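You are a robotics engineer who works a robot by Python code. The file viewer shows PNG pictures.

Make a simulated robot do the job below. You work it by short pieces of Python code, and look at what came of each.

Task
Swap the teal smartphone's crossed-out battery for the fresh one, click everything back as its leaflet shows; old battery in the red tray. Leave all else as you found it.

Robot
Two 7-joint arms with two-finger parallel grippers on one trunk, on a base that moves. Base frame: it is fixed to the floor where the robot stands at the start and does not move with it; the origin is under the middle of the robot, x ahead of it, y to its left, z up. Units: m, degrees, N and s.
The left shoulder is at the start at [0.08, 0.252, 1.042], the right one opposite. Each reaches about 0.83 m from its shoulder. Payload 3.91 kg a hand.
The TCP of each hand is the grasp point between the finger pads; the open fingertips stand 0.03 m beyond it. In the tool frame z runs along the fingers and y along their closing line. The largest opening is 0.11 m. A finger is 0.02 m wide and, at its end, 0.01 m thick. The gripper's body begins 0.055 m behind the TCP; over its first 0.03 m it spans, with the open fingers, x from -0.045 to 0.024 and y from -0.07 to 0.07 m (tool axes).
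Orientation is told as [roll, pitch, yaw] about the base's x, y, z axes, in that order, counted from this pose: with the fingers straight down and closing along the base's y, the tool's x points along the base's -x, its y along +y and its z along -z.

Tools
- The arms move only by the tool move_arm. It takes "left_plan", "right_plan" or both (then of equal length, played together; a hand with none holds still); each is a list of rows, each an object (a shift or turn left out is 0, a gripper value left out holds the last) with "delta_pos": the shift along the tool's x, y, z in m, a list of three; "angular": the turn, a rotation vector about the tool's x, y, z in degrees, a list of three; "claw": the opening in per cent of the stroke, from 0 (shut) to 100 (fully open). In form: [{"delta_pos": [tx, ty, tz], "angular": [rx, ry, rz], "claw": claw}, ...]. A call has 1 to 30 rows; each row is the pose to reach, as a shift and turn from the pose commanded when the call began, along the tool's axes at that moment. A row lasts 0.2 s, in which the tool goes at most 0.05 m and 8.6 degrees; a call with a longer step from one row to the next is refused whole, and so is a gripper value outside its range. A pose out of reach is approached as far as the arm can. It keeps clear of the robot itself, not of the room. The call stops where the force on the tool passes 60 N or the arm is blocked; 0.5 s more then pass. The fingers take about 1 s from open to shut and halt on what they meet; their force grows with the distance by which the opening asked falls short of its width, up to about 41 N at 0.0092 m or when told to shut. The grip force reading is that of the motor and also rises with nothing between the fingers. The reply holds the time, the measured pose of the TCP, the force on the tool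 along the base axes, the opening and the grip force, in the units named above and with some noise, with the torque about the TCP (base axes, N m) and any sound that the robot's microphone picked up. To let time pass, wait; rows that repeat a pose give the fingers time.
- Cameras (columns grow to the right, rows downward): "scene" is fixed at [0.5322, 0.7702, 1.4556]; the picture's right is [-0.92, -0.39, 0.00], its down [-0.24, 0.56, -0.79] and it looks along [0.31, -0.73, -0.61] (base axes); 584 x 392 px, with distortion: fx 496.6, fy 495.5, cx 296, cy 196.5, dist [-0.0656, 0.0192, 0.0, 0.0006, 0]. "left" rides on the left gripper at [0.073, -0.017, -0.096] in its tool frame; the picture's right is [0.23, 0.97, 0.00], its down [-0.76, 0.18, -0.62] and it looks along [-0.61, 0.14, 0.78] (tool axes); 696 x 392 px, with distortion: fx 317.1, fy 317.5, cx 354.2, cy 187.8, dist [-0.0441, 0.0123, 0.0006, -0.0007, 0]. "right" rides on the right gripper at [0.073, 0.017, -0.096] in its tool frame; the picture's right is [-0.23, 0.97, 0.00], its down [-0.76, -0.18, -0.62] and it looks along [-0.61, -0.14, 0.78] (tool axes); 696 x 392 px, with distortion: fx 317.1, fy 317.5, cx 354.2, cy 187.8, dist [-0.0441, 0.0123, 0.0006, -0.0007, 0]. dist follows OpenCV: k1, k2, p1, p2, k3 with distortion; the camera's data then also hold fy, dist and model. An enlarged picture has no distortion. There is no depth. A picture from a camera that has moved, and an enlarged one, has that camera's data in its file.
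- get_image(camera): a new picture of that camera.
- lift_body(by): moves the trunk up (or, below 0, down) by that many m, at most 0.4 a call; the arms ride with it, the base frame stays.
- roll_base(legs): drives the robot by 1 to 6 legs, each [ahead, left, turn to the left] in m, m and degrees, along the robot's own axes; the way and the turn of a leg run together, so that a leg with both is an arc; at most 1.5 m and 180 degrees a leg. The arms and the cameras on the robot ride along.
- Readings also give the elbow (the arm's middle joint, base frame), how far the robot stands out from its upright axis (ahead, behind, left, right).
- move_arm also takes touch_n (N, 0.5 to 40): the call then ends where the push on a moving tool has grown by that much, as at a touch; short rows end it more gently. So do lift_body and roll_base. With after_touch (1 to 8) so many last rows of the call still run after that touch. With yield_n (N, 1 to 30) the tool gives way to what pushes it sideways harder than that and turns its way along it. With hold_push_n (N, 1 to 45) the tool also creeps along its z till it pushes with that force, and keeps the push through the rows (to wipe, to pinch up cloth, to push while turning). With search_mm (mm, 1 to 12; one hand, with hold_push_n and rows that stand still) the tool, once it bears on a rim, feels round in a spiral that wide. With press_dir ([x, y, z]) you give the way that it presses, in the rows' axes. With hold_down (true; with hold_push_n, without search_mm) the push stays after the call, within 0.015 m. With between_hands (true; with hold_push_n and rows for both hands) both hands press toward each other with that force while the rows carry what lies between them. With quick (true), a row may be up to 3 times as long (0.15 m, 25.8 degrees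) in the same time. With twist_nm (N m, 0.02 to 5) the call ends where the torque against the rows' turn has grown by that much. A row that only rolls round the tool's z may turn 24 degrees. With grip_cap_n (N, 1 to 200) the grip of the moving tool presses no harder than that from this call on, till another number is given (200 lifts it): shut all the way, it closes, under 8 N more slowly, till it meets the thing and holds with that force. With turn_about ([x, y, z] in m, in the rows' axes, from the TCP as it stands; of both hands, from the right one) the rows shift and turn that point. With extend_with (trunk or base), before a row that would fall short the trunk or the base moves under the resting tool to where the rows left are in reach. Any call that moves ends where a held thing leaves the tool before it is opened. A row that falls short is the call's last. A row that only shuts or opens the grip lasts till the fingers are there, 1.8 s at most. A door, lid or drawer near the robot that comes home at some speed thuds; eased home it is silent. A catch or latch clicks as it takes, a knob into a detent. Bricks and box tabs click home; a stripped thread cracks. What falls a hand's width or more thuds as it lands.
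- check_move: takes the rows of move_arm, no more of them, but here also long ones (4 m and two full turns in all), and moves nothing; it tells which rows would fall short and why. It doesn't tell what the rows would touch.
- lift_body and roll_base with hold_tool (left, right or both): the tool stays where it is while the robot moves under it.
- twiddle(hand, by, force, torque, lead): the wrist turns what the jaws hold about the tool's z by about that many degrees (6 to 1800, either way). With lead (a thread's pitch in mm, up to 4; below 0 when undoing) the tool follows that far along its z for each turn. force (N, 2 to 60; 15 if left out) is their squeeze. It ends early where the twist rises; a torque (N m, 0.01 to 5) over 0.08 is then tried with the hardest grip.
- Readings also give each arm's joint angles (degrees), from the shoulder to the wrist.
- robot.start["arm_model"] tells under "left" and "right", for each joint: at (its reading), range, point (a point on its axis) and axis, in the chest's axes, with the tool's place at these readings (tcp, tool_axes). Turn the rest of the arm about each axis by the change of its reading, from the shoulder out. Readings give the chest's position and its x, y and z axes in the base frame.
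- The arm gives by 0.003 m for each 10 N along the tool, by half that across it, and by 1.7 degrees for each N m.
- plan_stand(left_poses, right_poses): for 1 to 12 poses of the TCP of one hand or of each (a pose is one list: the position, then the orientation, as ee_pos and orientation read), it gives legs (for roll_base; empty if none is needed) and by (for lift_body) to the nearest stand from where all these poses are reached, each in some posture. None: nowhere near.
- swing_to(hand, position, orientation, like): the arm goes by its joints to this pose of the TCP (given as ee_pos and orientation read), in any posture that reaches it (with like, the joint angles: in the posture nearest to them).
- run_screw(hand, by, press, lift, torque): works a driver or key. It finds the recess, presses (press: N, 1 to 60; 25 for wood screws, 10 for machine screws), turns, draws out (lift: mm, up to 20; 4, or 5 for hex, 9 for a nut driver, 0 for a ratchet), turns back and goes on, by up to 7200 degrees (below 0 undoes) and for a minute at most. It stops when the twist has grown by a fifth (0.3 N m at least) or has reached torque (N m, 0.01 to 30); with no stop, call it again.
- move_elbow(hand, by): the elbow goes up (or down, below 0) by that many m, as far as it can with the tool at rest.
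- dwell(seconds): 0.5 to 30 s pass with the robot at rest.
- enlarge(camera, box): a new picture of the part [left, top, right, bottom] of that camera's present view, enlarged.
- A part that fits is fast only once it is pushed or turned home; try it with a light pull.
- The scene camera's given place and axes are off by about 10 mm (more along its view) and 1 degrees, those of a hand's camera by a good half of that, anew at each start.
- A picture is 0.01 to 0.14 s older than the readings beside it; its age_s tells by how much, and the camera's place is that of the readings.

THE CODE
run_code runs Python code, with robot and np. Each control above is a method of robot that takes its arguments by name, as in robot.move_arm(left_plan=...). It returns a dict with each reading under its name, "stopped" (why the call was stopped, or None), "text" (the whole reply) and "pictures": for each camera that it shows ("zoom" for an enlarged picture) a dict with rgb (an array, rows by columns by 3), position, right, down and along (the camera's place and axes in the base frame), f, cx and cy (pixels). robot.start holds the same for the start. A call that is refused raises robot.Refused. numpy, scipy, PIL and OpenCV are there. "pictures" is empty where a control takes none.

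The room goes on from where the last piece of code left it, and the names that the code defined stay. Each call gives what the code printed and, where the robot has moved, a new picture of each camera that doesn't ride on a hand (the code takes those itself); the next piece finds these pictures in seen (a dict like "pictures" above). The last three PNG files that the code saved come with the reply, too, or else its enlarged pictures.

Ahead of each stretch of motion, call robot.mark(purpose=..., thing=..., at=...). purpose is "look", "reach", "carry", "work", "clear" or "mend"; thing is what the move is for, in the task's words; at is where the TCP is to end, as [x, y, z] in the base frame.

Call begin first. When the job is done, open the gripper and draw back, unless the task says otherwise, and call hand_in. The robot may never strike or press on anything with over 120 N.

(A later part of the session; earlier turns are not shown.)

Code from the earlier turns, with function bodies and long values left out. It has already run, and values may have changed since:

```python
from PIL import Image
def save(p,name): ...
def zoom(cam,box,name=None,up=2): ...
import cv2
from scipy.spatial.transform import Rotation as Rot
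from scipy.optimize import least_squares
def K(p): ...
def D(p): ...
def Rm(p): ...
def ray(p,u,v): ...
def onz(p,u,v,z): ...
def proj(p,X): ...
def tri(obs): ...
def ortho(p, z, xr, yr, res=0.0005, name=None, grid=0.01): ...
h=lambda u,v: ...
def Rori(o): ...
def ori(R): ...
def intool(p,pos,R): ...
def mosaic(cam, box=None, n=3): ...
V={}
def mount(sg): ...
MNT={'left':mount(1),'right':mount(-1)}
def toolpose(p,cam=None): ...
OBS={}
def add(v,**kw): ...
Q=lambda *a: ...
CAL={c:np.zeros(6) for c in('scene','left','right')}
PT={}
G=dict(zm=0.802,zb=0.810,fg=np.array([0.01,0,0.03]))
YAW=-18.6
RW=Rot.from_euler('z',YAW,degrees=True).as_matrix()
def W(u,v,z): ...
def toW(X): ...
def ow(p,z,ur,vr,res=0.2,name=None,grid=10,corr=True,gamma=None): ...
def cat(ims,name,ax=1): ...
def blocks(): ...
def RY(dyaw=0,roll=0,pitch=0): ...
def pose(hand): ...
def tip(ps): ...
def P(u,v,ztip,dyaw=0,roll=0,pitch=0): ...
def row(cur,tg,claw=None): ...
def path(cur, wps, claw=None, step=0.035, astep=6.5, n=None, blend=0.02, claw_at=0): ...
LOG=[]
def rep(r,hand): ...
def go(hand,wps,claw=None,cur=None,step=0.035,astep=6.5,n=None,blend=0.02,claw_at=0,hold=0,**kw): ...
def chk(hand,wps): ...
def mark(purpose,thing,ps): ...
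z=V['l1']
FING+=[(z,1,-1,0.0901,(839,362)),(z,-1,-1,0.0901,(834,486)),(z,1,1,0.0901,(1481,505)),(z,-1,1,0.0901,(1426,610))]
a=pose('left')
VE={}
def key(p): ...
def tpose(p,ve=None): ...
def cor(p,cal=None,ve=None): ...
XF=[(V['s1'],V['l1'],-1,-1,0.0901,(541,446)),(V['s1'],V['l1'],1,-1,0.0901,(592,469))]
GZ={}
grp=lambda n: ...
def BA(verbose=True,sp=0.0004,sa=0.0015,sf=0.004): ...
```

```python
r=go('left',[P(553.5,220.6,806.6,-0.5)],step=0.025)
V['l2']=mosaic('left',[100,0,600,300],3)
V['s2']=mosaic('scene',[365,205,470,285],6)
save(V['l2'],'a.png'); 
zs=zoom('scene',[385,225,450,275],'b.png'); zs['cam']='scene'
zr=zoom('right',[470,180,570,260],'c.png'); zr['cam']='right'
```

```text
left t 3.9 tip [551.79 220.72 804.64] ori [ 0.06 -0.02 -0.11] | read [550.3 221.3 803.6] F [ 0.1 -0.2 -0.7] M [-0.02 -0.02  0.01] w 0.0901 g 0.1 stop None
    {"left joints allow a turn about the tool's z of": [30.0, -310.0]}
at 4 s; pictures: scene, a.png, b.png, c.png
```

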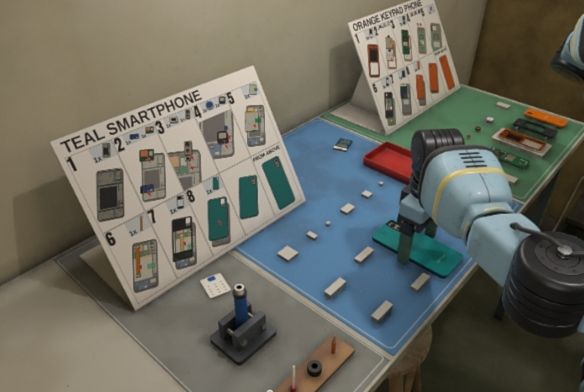

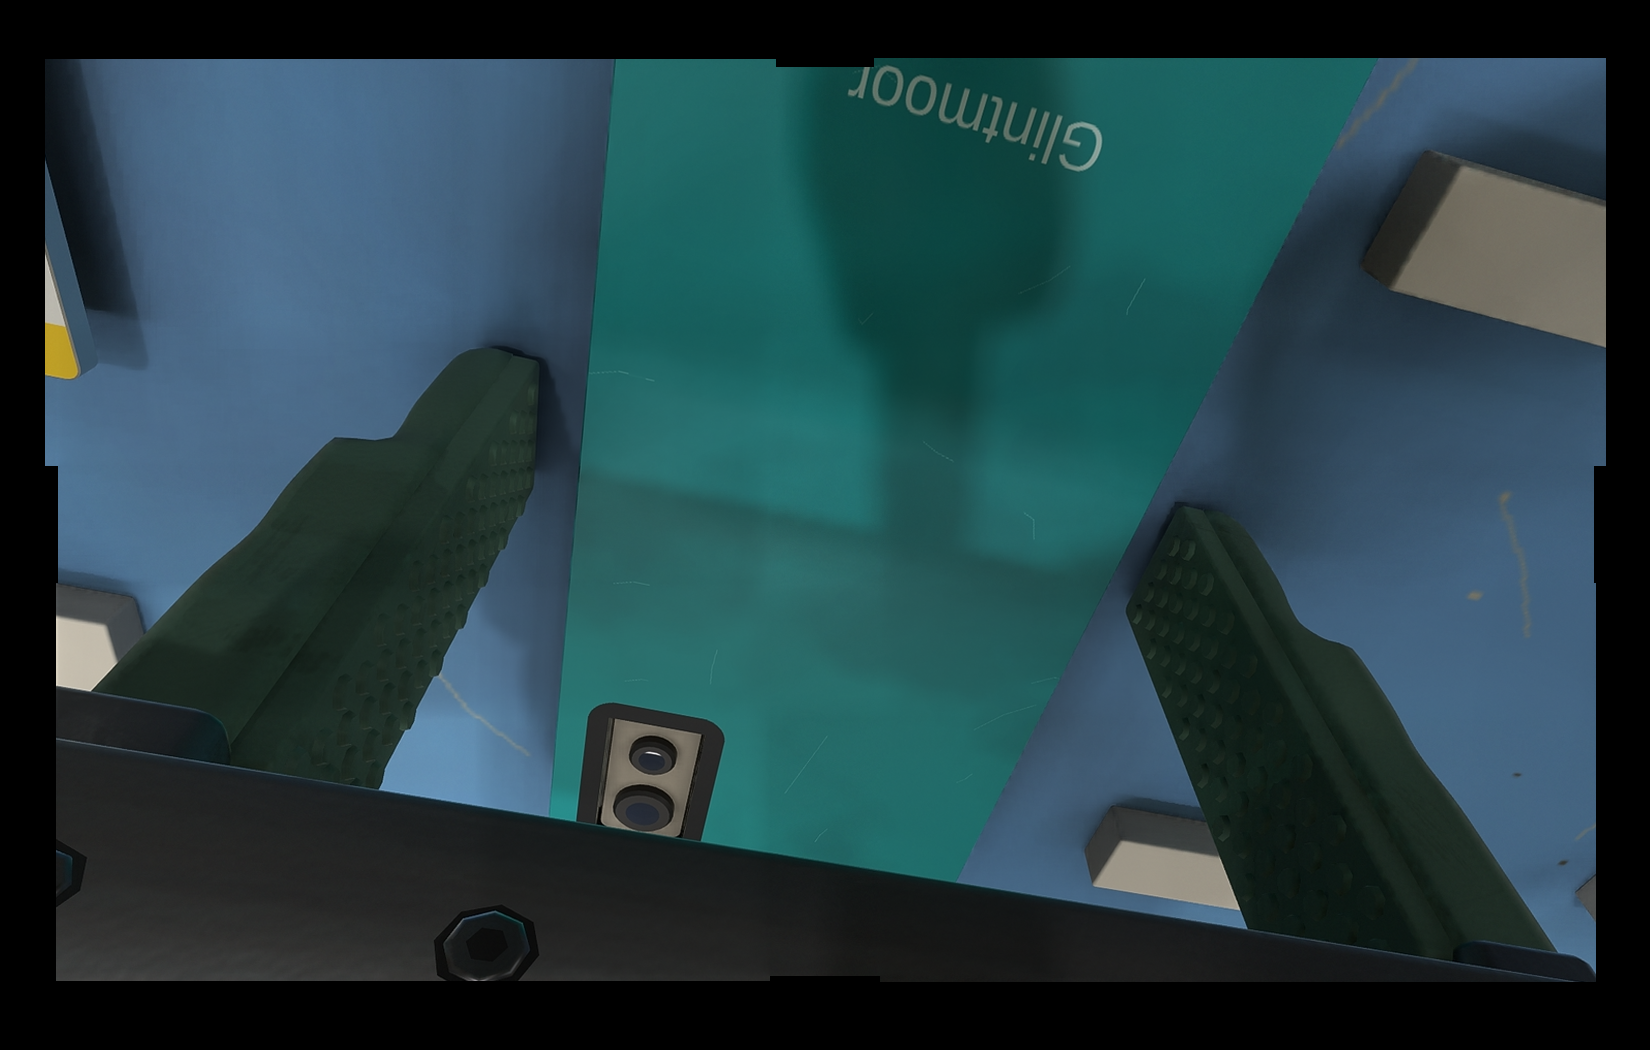

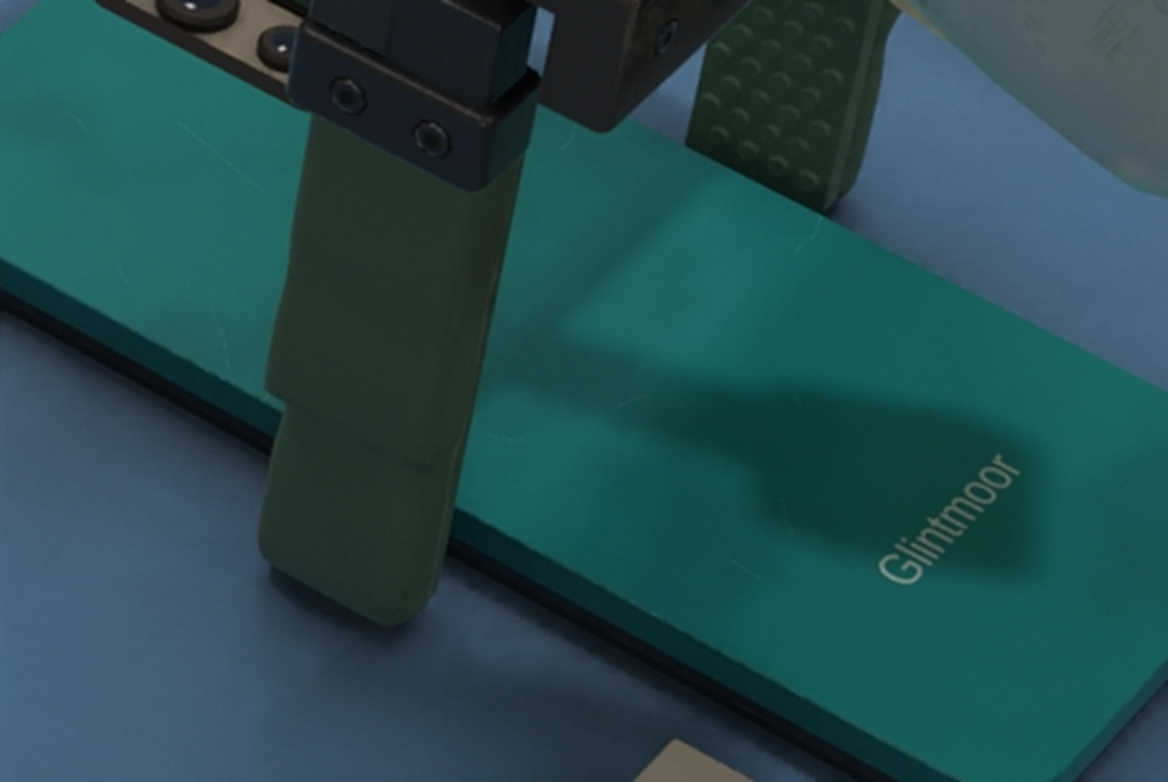

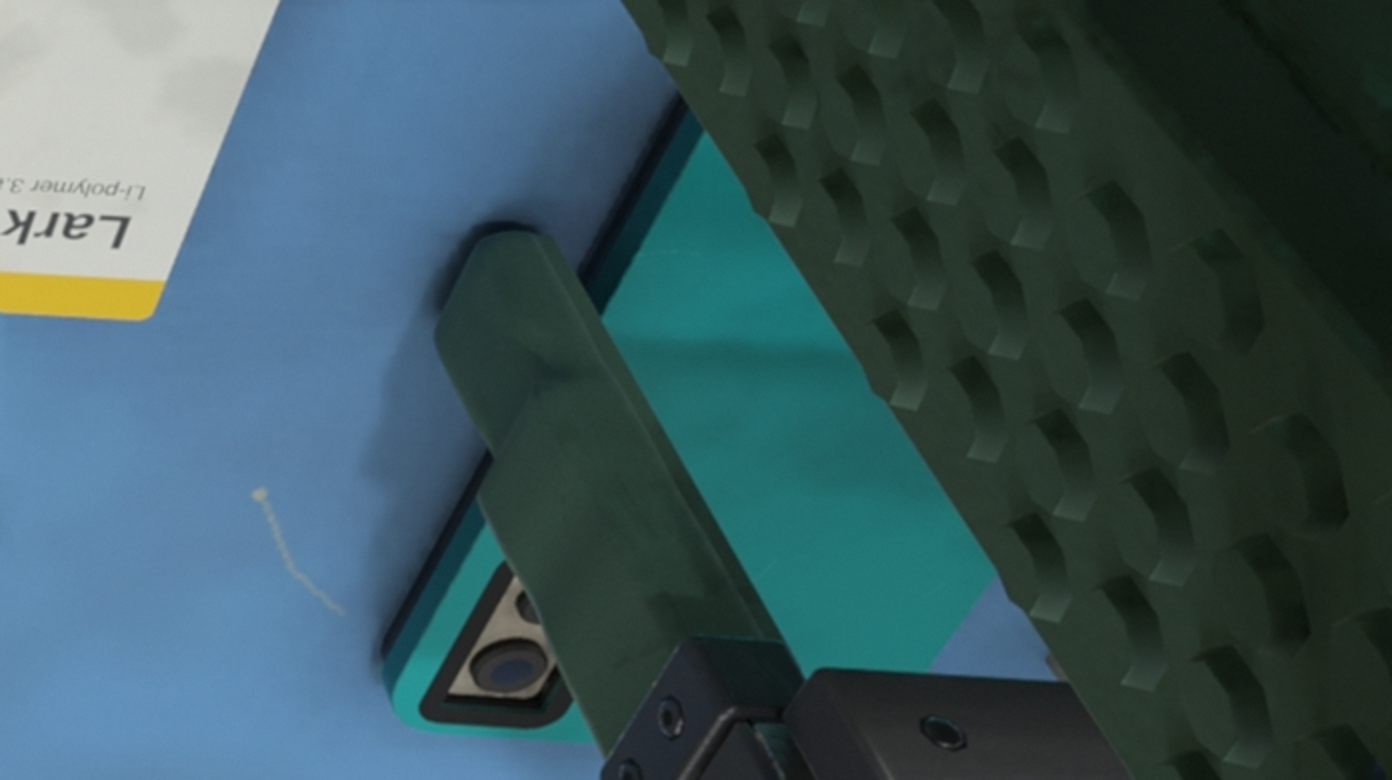

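```python
for p in (V['r0'],V['r1'],zr):
    a=toolpose(p); print(a[0],ori(a[1]))
print([ (l[2]['right_ee_pos'],l[2]['right_orientation'],l[2]['chest position']) for l in LOG])
print(r['text'])
add('l2',A1=dict(FR=(1390,289),NR=(1461,165)),A2=dict(NR=(1121,838),FR=(1093,886)),d3=(1505,497),d4=(1475,595),d6=(1517,775),d10=(1563,862),Big=dict(NL=(105,623)))
del OBS[('l1','B2_NR')]
BA(sp=0.001,sa=0.003); blocks()
```

```text
[ 0.3331 -0.1503  1.0221] [-0.0849 -0.029  -0.087 ]
[ 0.333  -0.1502  1.0222] [-0.0804 -0.0358 -0.0754]
[ 0.3331 -0.1503  1.0221] [-0.0854 -0.0311 -0.0898]
[([0.3337, -0.1502, 1.0222], [0.0, 0.0, 0.0], [0.0632, 0.0003, 1.0503]), ([0.3338, -0.1502, 1.0222], [0.0, 0.0, 0.0], [0.0633, 0.0003, 1.0503])]
time: 3.9
left_ee_pos: [0.5921, 0.0343, 0.8336]
left_orientation: [-0.2, -0.1, -18.6]
left_contact_force: [0.0, -0.2, -0.7]
left_moment: [-0.02, -0.01, 0.01]
left_width: 0.0901
left_finger_force: 0.1
left_joint angles: [120.7, 10.9, -88.0, 70.8, -93.1, 90.4, -138.8]
left_elbow: [0.4107, 0.2853, 1.0237]
right_ee_pos: [0.3338, -0.1502, 1.0222]
right_orientation: [0.0, 0.0, 0.0]
right_contact_force: [-0.5, 0.7, 0.0]
right_moment: [0.0, -0.01, 0.04]
right_width: 0.1098
right_finger_force: 0.2
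right_joint angles: [125.8, 34.6, -55.0, 130.7, -63.1, 115.3, -77.2]
right_elbow: [0.3659, -0.4239, 1.0661]
left joints allow a turn about the tool's z of: [30.0, -310.0]
trunk travel left (down, up): [-0.303, 0.211]
robot x, y, heading: [-0.0034, -0.0008, 0.1]
stands out: [0.643, 0.315, 0.352, 0.497]
chest position: [0.0633, 0.0003, 1.0503]
chest axes: [[0.8333, 0.0, -0.5528], [0.0, 1.0, 0.0], [0.5528, 0.0, 0.8333]]
{'scene': array([-0.0071,  0.0041,  0.0008,  0.0102,  0.0018, -0.0116, -0.0003]), 'left': array([-0.0026,  0.0013,  0.0087,  0.0052, -0.0015, -0.0097, -0.0004]), 'right': array([ 0.0011, -0.0043,  0.0139,  0.0004, -0.0026,  0.0046,  0.0001])} [0.0096 0.0005 0.0299]
{'A1': 808.9, 'A2': 808.6, 'B1': 811.6, 'B2': 812.3, 'Big': 807.5, 'F1': 809.6, 'F2': 809.4, 'G1': 807.3, 'S': 807.7, 'T': 807.7, 'd': 800.3}
sd [0.0027 0.0023 0.0044 0.0021 0.0027 0.0018 0.0037 0.0004 0.0005 0.0009 0.003  0.0024 0.0012 0.0032 0.0005 0.0005 0.0009 0.0033 0.0033 0.0013 0.0035
 0.0001 0.0003 0.0005 0.001  0.001  0.001  0.0011 0.001  0.0011 0.0011 0.0013 0.0011 0.0011 0.001 ]
left [-0.2  -1.    0.73] [ 0.02 -0.01 -0.02]
left [ 0.74  0.44 -0.28] [-0.03  0.13 -0.04]
left [-0.41  0.35 -0.47] [ 0.02 -0.05  0.03]
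right [-0.09  0.03  0.13] [-0.02 -0.02 -0.04]
l0 27 rms 0.73 [('A2_NR', array([-3. , -0.7])), ('A2_NL', array([-0.4,  2.8]))]
l1 16 rms 0.53 []
l2 9 rms 0.34 []
r0 29 rms 0.53 []
s0 49 rms 0.61 []
fing 14 rms 0.76 []
A1 [500.9 297.4 808.9] u 494.1 507.8 v 275.2 319.5
A2 [615.8 307.4 808.6] u 608.7 622.8 v 285.5 329.3
B1 [513.1 401.  811.6] u 506.2 520.0 v 378.8 423.1
B2 [603.5 411.6 812.3] u 596.7 610.3 v 389.4 433.8
Big [628.3  94.4 807.5] u 600.3 656.4 v 76.5 112.3
F1 [519.6  22.3 809.6] u 511.8 527.3 v 18.3 26.2
F2 [576.   22.1 809.4] u 568.1 583.9 v 18.1 26.1
at 4 s; pictures: none, as the robot has not moved
```

```python
from scipy.ndimage import gaussian_filter1d
def edge(p,A,B,z,half=1.5,n=12,res=0.04,seg=2.0,corr=True,wt=None):
    # points (u,v) on the strongest colour edge near the segment A-B at height z (table frame, mm)
    if corr: p=cor(p)
    A=np.array(A,float);B=np.array(B,float); d=(B-A)/np.linalg.norm(B-A); nn=np.array([-d[1],d[0]])
    o=np.arange(-half,half+1e-6,res); t=np.linspace(-seg/2,seg/2,9); out=[]
    img=np.asarray(p['rgb']).astype(np.float32)
    for f in np.linspace(0,1,n):
        c=A+(B-A)*f; Q=c+t[:,None,None]*d+o[None,:,None]*nn
        uv=proj(p,np.c_[Q.reshape(-1,2),np.full(Q.size//2,z)]@RW.T/1000).reshape(len(t),len(o),2).astype(np.float32)
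        pr=cv2.remap(img,uv[...,0],uv[...,1],cv2.INTER_LINEAR).mean(0)
        g=gaussian_filter1d(pr,0.1/res,axis=0,order=1)
        g=np.linalg.norm(g,axis=1) if wt is None else g@np.array(wt)
        out.append(c+o[np.argmax(g)]*nn)
    return np.array(out)
def fitl(pts,ax,at):
    x,y=pts[:,ax],pts[:,1-ax]
    o=least_squares(lambda c:c[0]+c[1]*(x-at)-y,[np.median(y),0],loss='cauchy',f_scale=0.08)
    return o.x[0],np.degrees(np.arctan(o.x[1]))*(1 if ax==0 else -1),np.median(np.abs(o.fun))
def eu(p,v,u0,u1,z,at=553,**k): return np.array(fitl(edge(p,(u0,v),(u1,v),z,**k),0,at))
def ev(p,u,v0,v1,z,at=221,**k): return np.array(fitl(edge(p,(u,v0),(u,v1),z,**k),1,at))
for k in('l1','l2','s0'):
    for z in(809.5,810.5): print(k,z,eu(V[k],182.7,520,610,z,half=2),eu(V[k],259.3,515,610,z,half=2))
a=tpose(V['l2']); print(tip(a),ori(a[1])-[0,0,YAW])
print(ev(V['s0'],471,195,248,810,half=1),ev(V['s0'],636,195,248,810),ev(V['l1'],636,212,248,810),ev(V['l0'],471,195,235,810))
```

```text
l1 809.5 [182.9411  -0.5216   0.0236] [259.753   -0.6095   0.0244]
l1 810.5 [183.047   -0.5208   0.0192] [259.4325  -0.6086   0.0248]
l2 809.5 [182.7272  -0.4819   0.012 ] [259.5937  -0.4518   0.0405]
l2 810.5 [182.9025  -0.4795   0.0142] [259.1137  -0.45     0.047 ]
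s0 809.5 [182.3203  -0.3164   0.0245] [259.2673  -0.3921   0.026 ]
s0 810.5 [183.4538  -0.354    0.0245] [260.2701  -0.3918   0.0216]
[552.4792 221.1244 804.3655] [-0.0153  0.0956 -0.1427]
[470.7534  -0.488    0.0205] [636.5431  -0.6965   0.0657] [636.2095  -0.5415   0.0255] [470.7086  -0.455    0.01  ]
at 4 s; pictures: none, as the robot has not moved
```

```python
def off(cur,du=0,dv=0,dz=0,dyaw=0,droll=0,dpitch=0):
    Rr=RW@Rot.from_euler('xyz',[droll,dpitch,dyaw],degrees=True).as_matrix()@RW.T; R=Rr@cur[1]
    return cur[0]+cur[1]@[0,0,0.03]+W(du,dv,dz)-R@[0,0,0.03],R
def rel(hand,steps,**kw):
    # steps: (du,dv,dz,dyaw,claw mm) from the commanded pose
    cur=pose(hand); rows=[row(cur,off(cur,*s[:4]),s[4] if len(s)>4 else None) for s in steps]
    r=robot.move_arm(**{hand+'_plan':rows},**kw); rep(r,hand); return r
r=rel('left',[(1,0,2,-0.33,84),(1,0,2,-0.33,84),(1,0,2,-0.33,0)],grip_cap_n=18)
V['l3']=mosaic('left',[100,0,600,300],3)
save(V['l3'],'a.png'); 
zs=zoom('scene',[385,225,450,275],'b.png'); zs['cam']='scene'
print(eu(V['l3'],182.7,505,610,810,half=2),eu(V['l3'],259.3,505,610,810,half=2))
```

```text
left t 5.3 tip [552.31 221.25 806.52] ori [ 0.04 -0.09 -0.62] | read [550.9 221.9 807.5] F [ 0.9 -0.7  0. ] M [ 0.04 -0.02  0.  ] w 0.0763 g 15.9 stop None
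    {'left_mean force': [0.18, -0.18, -0.1], 'right_mean force': [-0.21, -0.13, -0.26], "left joints allow a turn about the tool's z of": [30.0, -310.0]}
[183.0905  -0.4857   0.0319] [259.5712  -0.3596   0.037 ]
at 5 s; pictures: scene, a.png, b.png
```

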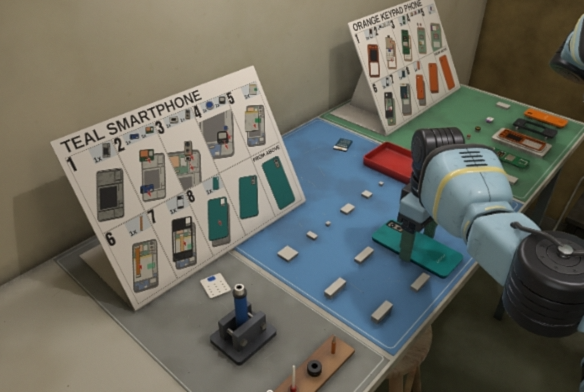

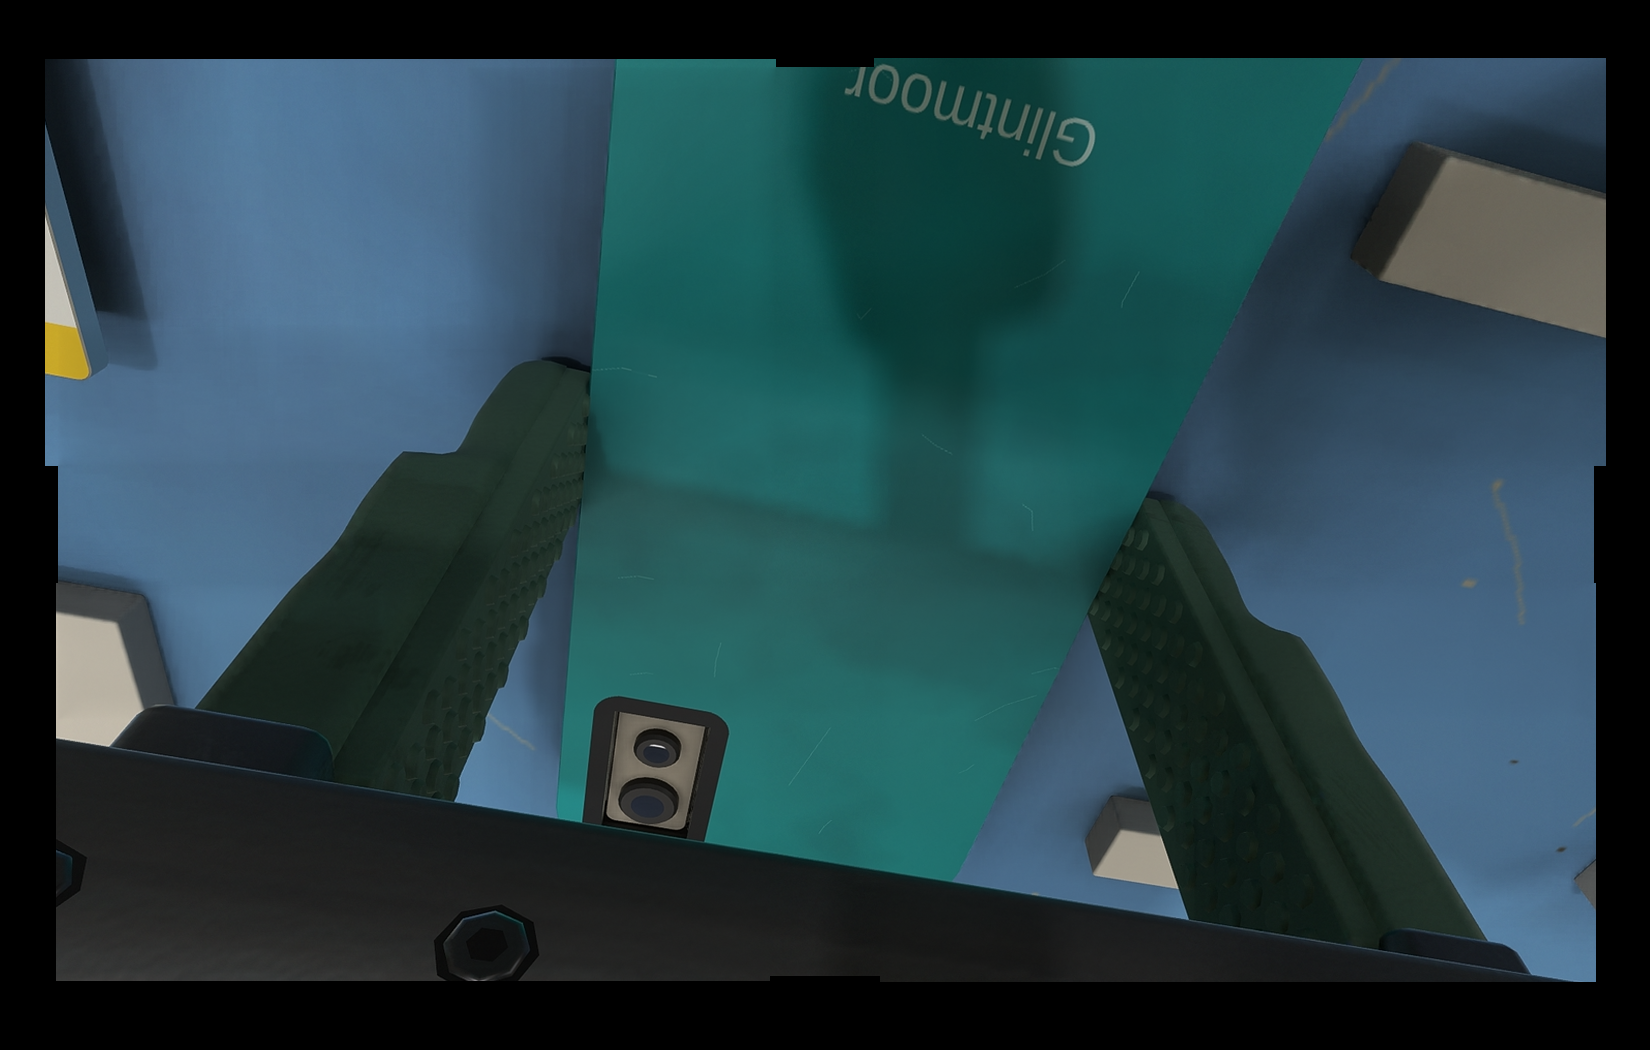

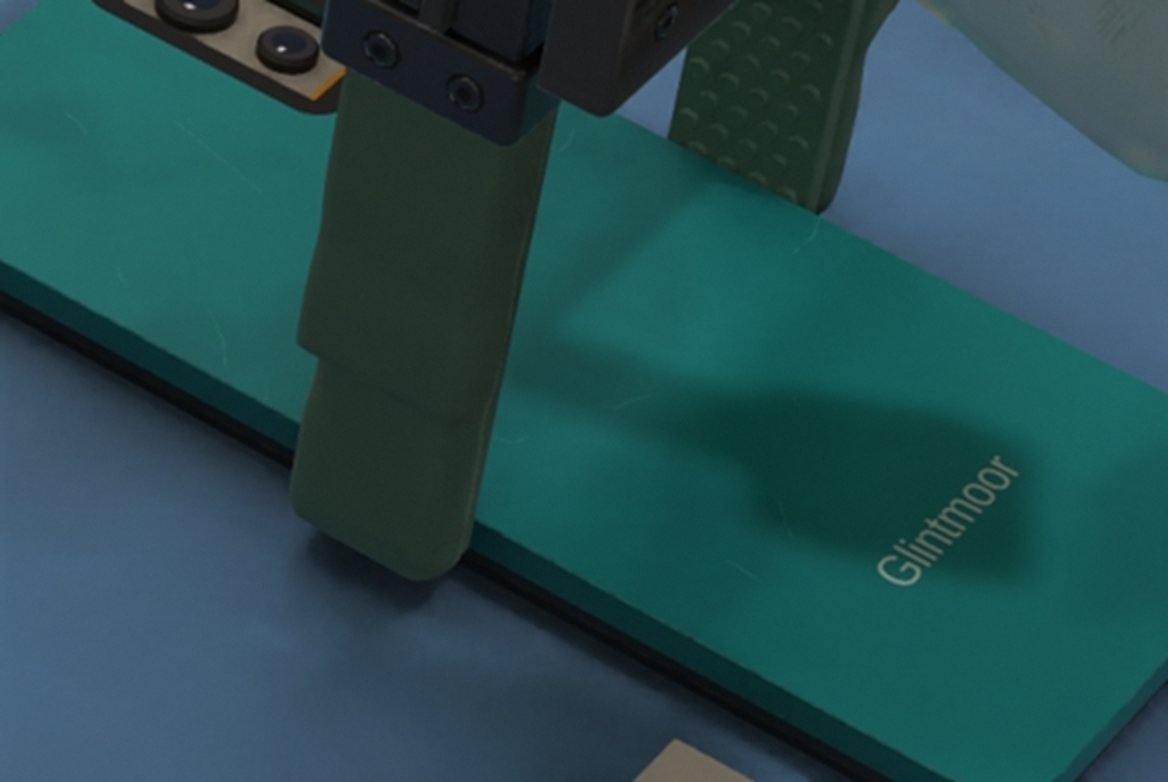

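```python
mark('work',"teal smartphone's back cover",off(pose('left'),0,0,5))
r=rel('left',[(0,0,1),(0,0,2),(0,0,3),(0,0,4),(0,0,5),(0,0,5),(0,0,5)])
V['l4']=mosaic('left',[100,0,600,300],3)
save(V['l4'],'a.png'); 
zs=zoom('scene',[385,225,450,275],'b.png'); zs['cam']='scene'
```

```text
left t 7.1 tip [552.74 221.12 812.74] ori [-0.1   0.02 -0.67] | read [551.1 222.2 812.9] F [-0.4 -1.  -1.7] M [-0.01 -0.    0.  ] w 0.0763 g 16.0 stop None
    {'left_mean force': [0.32, -0.15, -1.29], 'right_mean force': [-0.05, -0.11, 0.15], "left joints allow a turn about the tool's z of": [30.0, -310.0]}
at 7 s; pictures: scene, a.png, b.png
```

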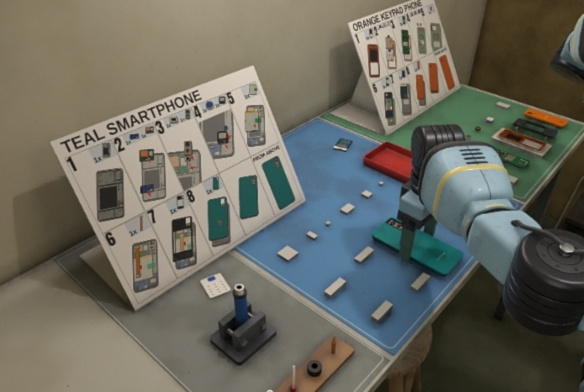

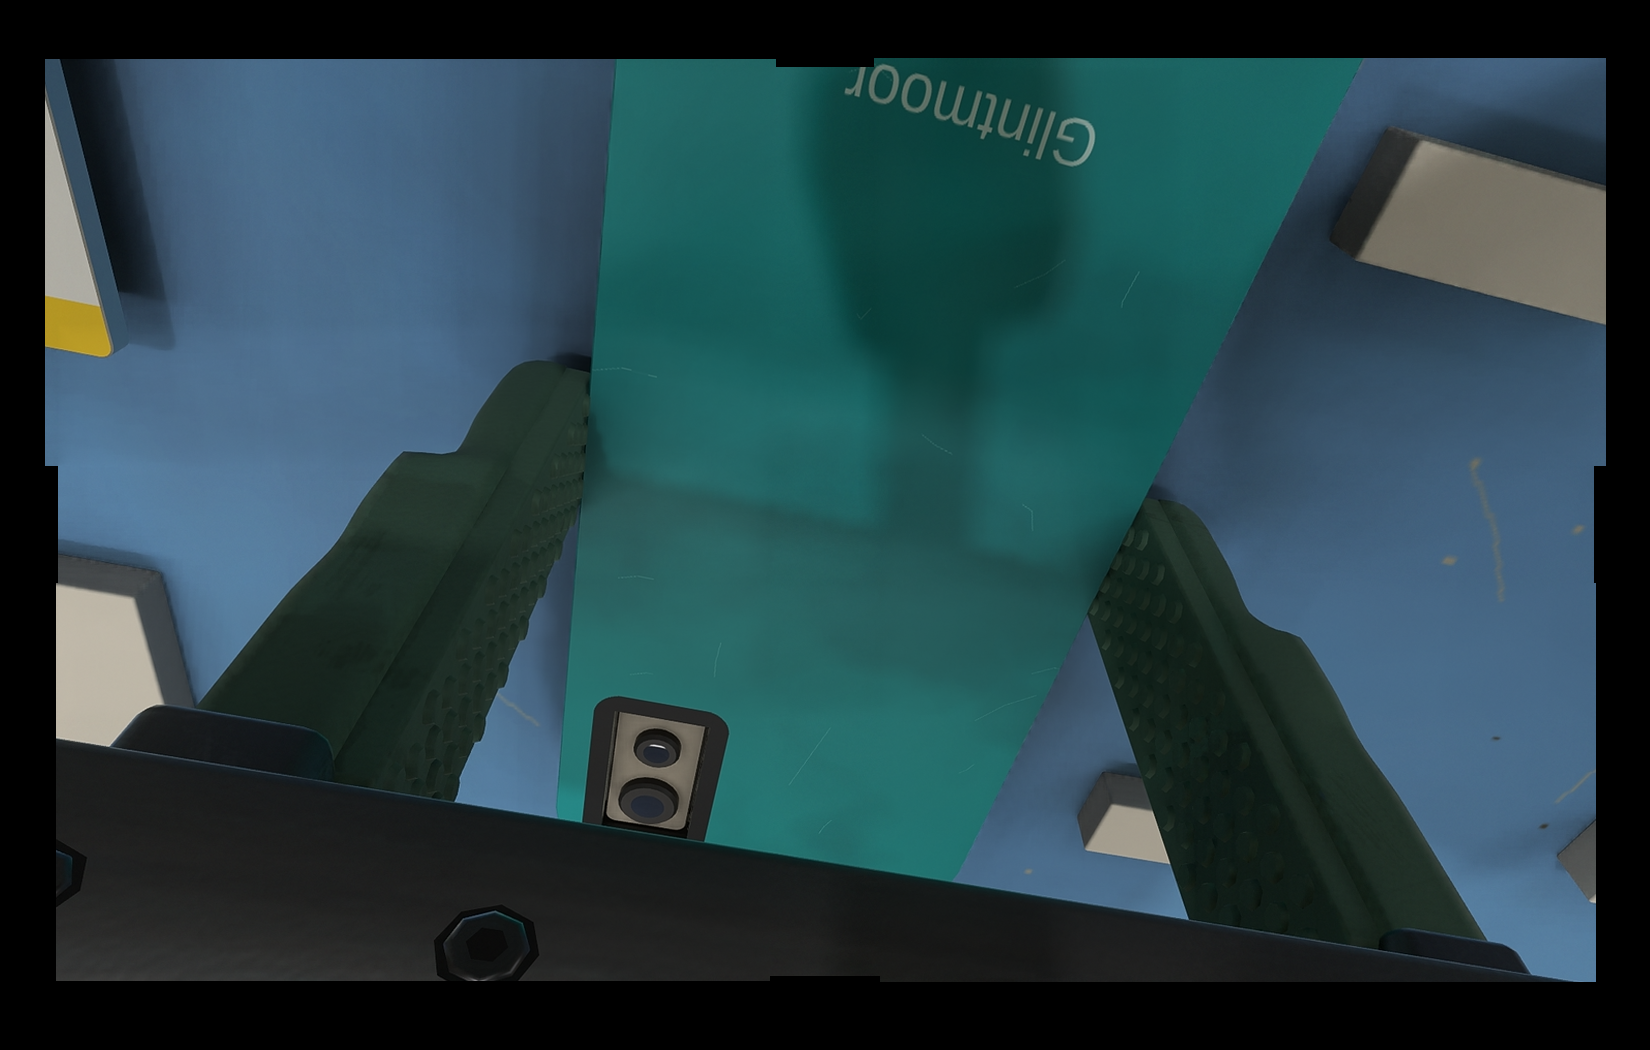

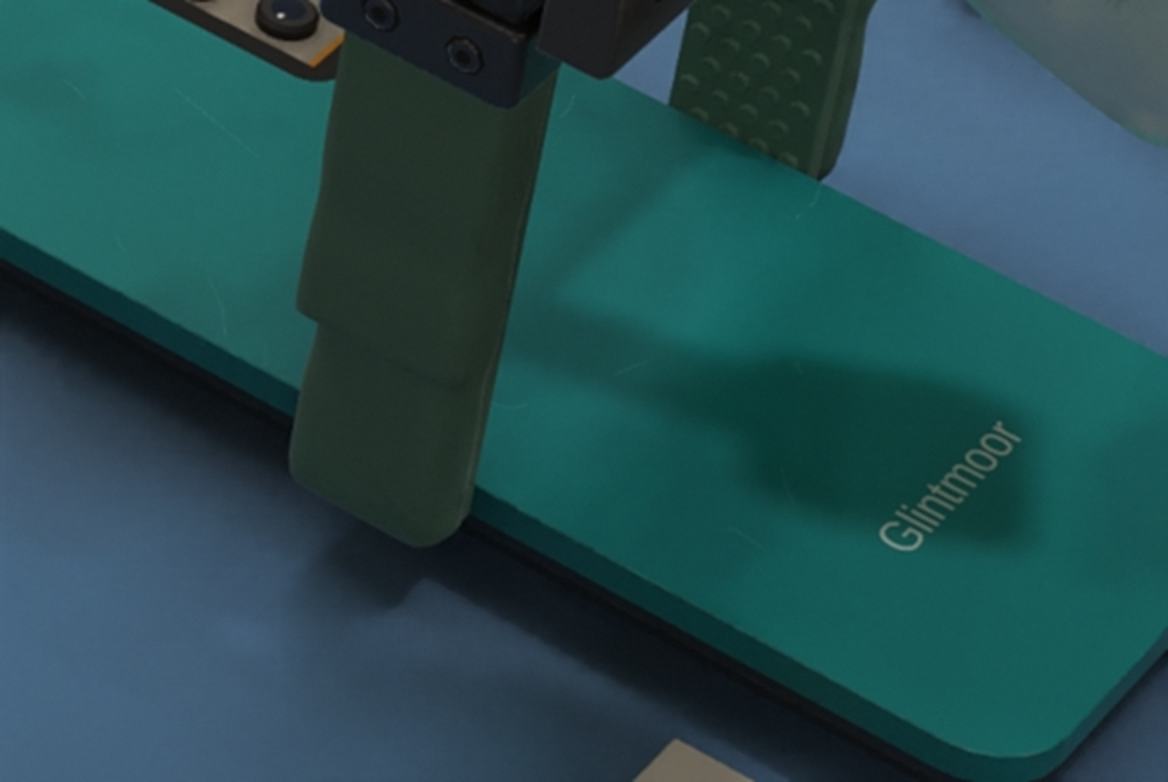

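```python
def boxpts(b): return np.array([[x,y,z] for x in b[0] for y in b[1] for z in b[2]])/1000
EDG=[(i,j) for i in range(8) for j in range(i) if bin(i^j).count('1')==1]
def draw(p,ps,boxes,name,up=2):
    im=cv2.resize(np.asarray(p['rgb']).astype(np.uint8),None,fx=up,fy=up,interpolation=cv2.INTER_CUBIC); im=(255*(im/255.)**0.7).astype(np.uint8); c=cor(p)
    for b in boxes:
        uv=(proj(c,ps[0]+boxpts(b)@ps[1].T)+.5)*up-.5
        for i,j in EDG: cv2.line(im,tuple(int(a) for a in uv[i]),tuple(int(a) for a in uv[j]),(255,0,0),1)
    Image.fromarray(im).save(name)
zs=zoom('scene',[370,110,584,280]); zs['cam']='scene'
bx=[((-24,24),(-55,55),(-110,-55)),((-45,-24),(-30,30),(-125,-65)),((60,90),(-35,5),(-125,-90))]
draw(zs,pose('left'),bx,'a.png')
zr=robot.get_image(camera='right')['pictures']['right']; zr['cam']='right'
draw(zr,pose('left'),[],'b.png')
draw(V['s0'],toolpose(V['l0']),bx,'c.png',1)
```

```text
at 7 s; pictures: a.png, b.png, c.png
```

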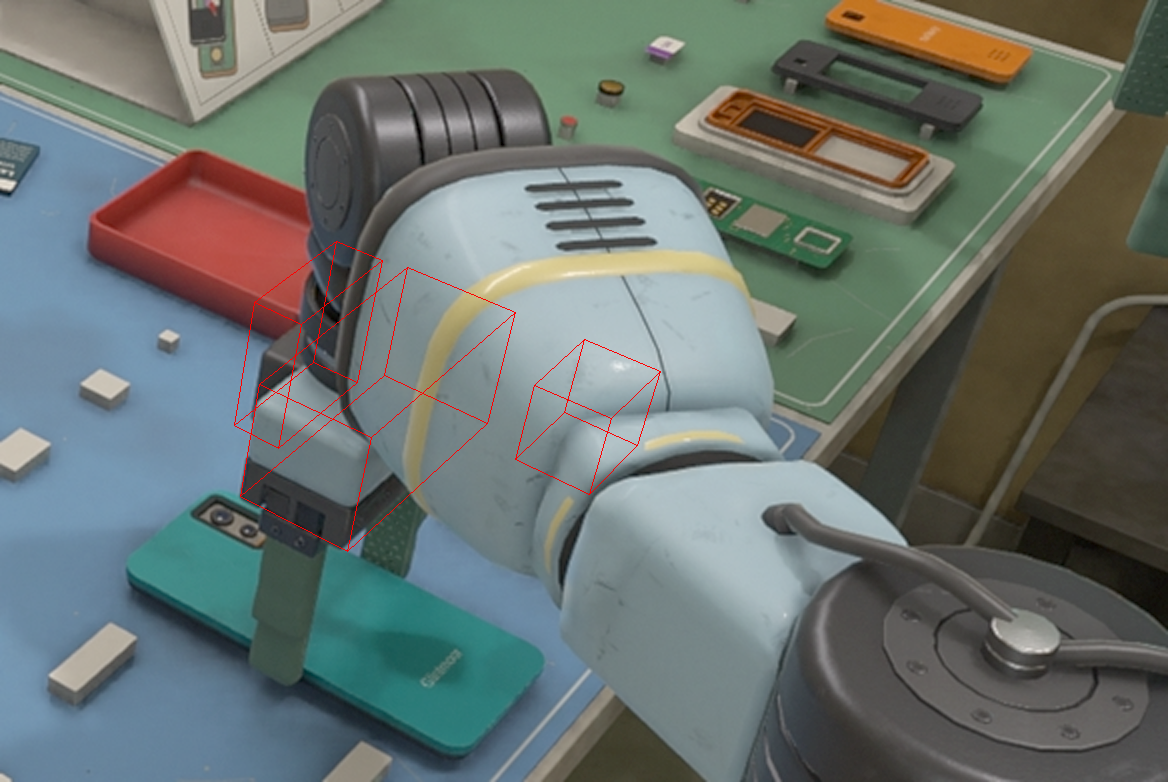

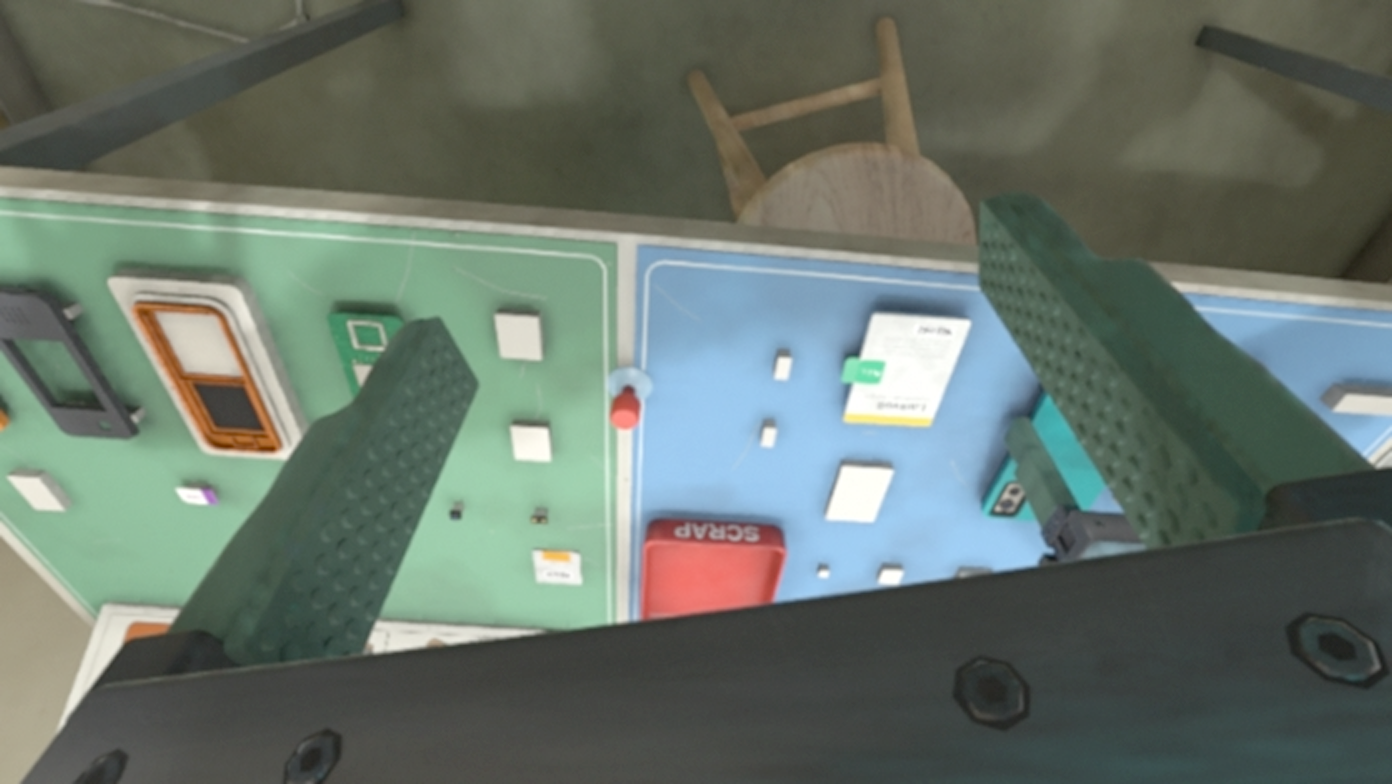

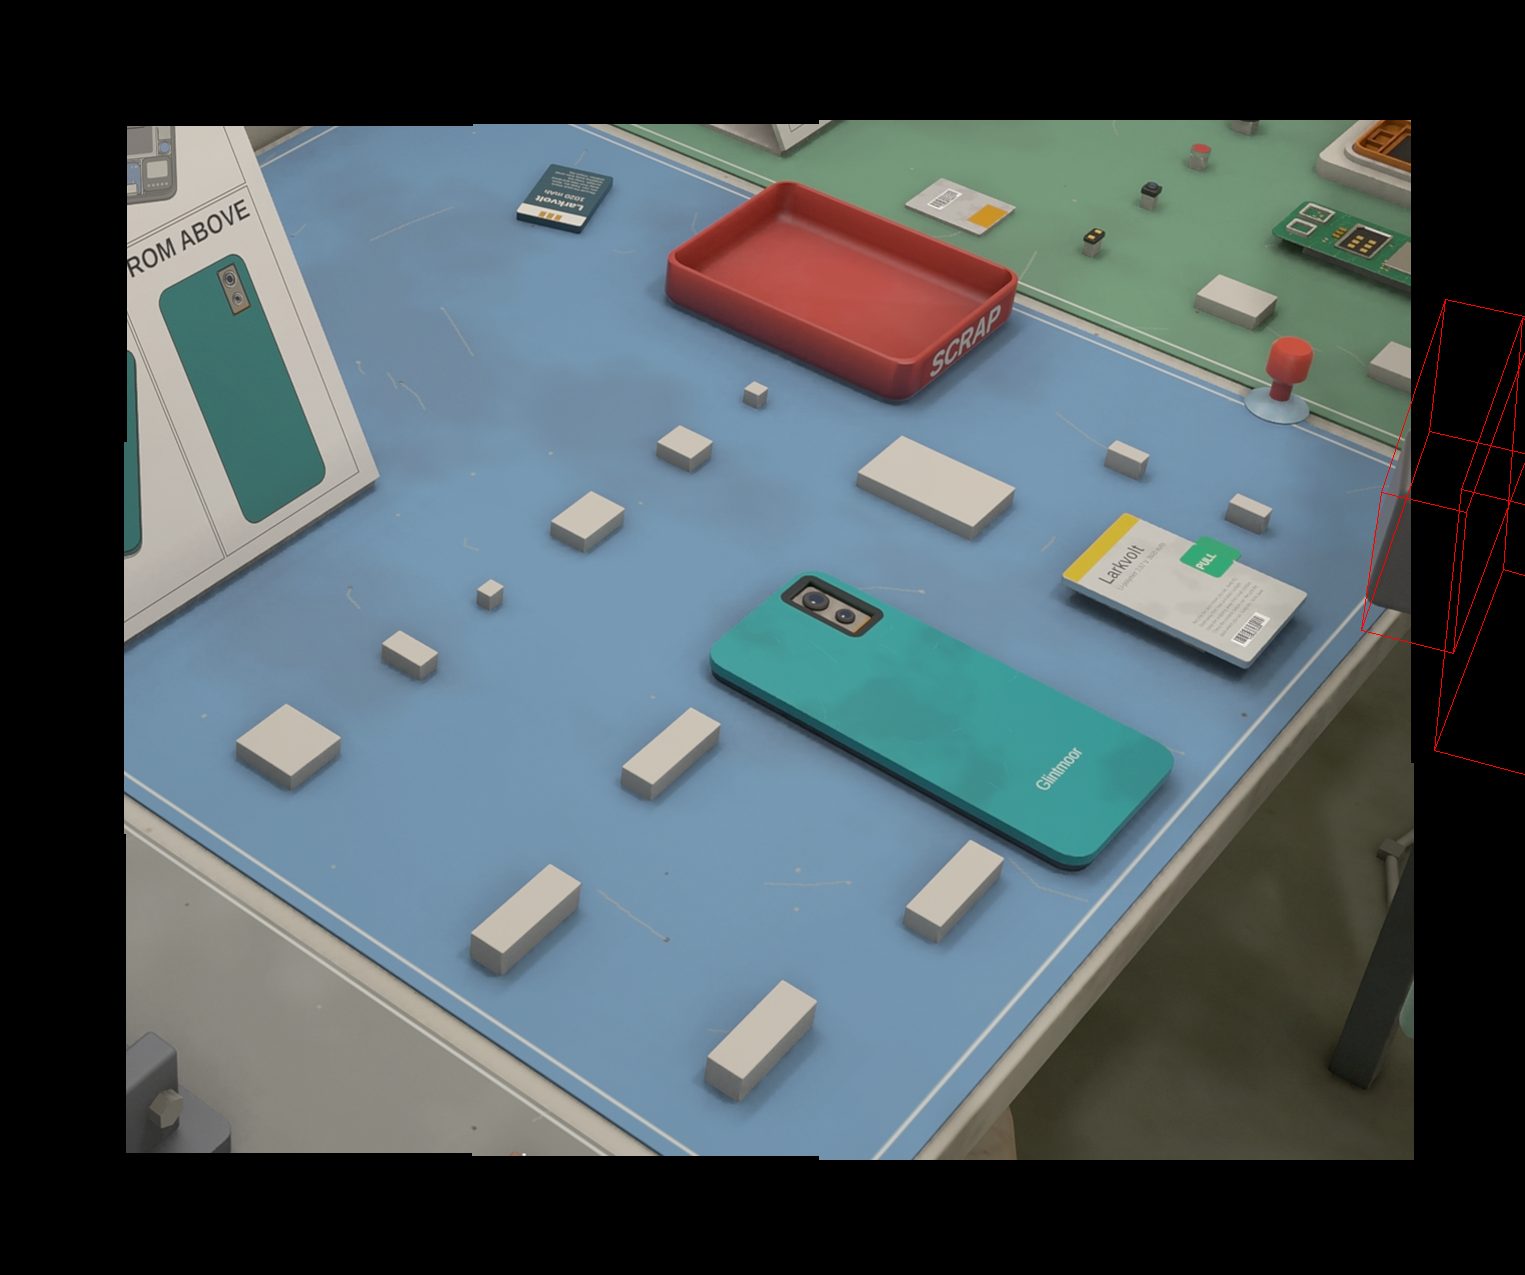

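```python
from scipy.spatial import cKDTree
def gboxes(hand,w):
    sg=1 if hand=='left' else -1; a=w/2
    B=[((-24,24),(-55,55),(-102,-55)),((-45,-24),(-28,28),(-118,-66)),((58,98),tuple(sorted((-42*sg,8*sg))),(-128,-80)),((24,60),tuple(sorted((-25*sg,10*sg))),(-125,-90)),((-38,38),(-38,38),(-160,-100)),((-55,55),(-55,55),(-225,-160))]
    for s_ in(1,-1):
        B+=[((-10,10),tuple(sorted((s_*a,s_*(a+10)))),(10,30)),((-11,11),tuple(sorted((s_*a,s_*(a+16)))),(-45,10)),((-15,15),tuple(sorted((s_*a,s_*(a+16)))),(-70,-43))]
    return B
def gcloud(hand,ps,w,d=4):
    out=[]
    for b in gboxes(hand,w):
        g=np.stack(np.meshgrid(*[np.linspace(l,h_,int((h_-l)/d)+2) for l,h_ in b],indexing='ij'),-1)
        m=np.ones(g.shape[:3],bool); m[1:-1,1:-1,1:-1]=False; out.append(g[m])
    return toW(ps[0]+np.concatenate(out)/1000@ps[1].T)
def clear(pl,wl,pr,wr):
    a=gcloud('left',pl,wl);b=gcloud('right',pr,wr); d,i=cKDTree(a).query(b); j=d.argmin(); return round(d[j],1),a[i[j]].round(),b[j].round()
def PE(u,v,z,pt,dyaw=0,roll=0,pitch=0):
    R=RY(dyaw,roll,pitch); return W(u,v,z)-R@np.array(pt)/1000,R
def at(ps,pt): return toW(ps[0]+ps[1]@np.array(pt)/1000)
WEDGE=(-10,0,30)
for th in(40,45,50):
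    pr=PE(615,184.5,807,WEDGE,-90.5,0,th)
    print(th,(pr[1].T@RW).round(2).tolist(),clear(P(552.7,207,806.5,-.5),76,pr,0),clear(P(552.7,207,806.5,-.5),76,PE(615,176,825,WEDGE,-90.5,0,th),0),gcloud('right',pr,0)[:,2].min())
chk('right',[PE(615,150,860,WEDGE,-90.5,0,46),PE(615,184.5,807,WEDGE,-90.5,0,46)])
for k in ('l1','l3'): print(eu(V[k],191,602,627,810,at=615,half=1),eu(V[k],206,602,627,810,at=615,half=1))
cat([ow(V[k],810,(590,640),(178,220),0.07,grid=5,gamma=0.6) for k in('s2','l1','l3')],'a.png')
```

```text
40 [[0.01, 0.77, 0.64], [1.0, -0.01, 0.0], [0.01, 0.64, -0.77]] (np.float64(0.8), array([560., 153., 891.]), array([560., 154., 892.])) (np.float64(0.5), array([607., 163., 996.]), array([607., 164., 997.])) 806.9999999999998
45 [[0.01, 0.71, 0.71], [1.0, -0.01, -0.0], [0.01, 0.71, -0.71]] (np.float64(2.8), array([607., 152., 996.]), array([607., 149., 995.])) (np.float64(1.1), array([607., 152., 996.]), array([607., 151., 997.])) 806.9999999999998
50 [[0.01, 0.64, 0.77], [1.0, -0.01, -0.0], [0.01, 0.77, -0.64]] (np.float64(10.9), array([576., 152., 891.]), array([575., 142., 888.])) (np.float64(7.6), array([607., 152., 996.]), array([607., 147., 990.])) 806.9999999999998
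every row is in reach
[191.4469  -0.6541   0.0155] [205.926   -0.5462   0.0167]
[191.4778  -0.5693   0.0162] [205.8578  -0.4271   0.0115]
at 7 s; pictures: scene, a.png
```

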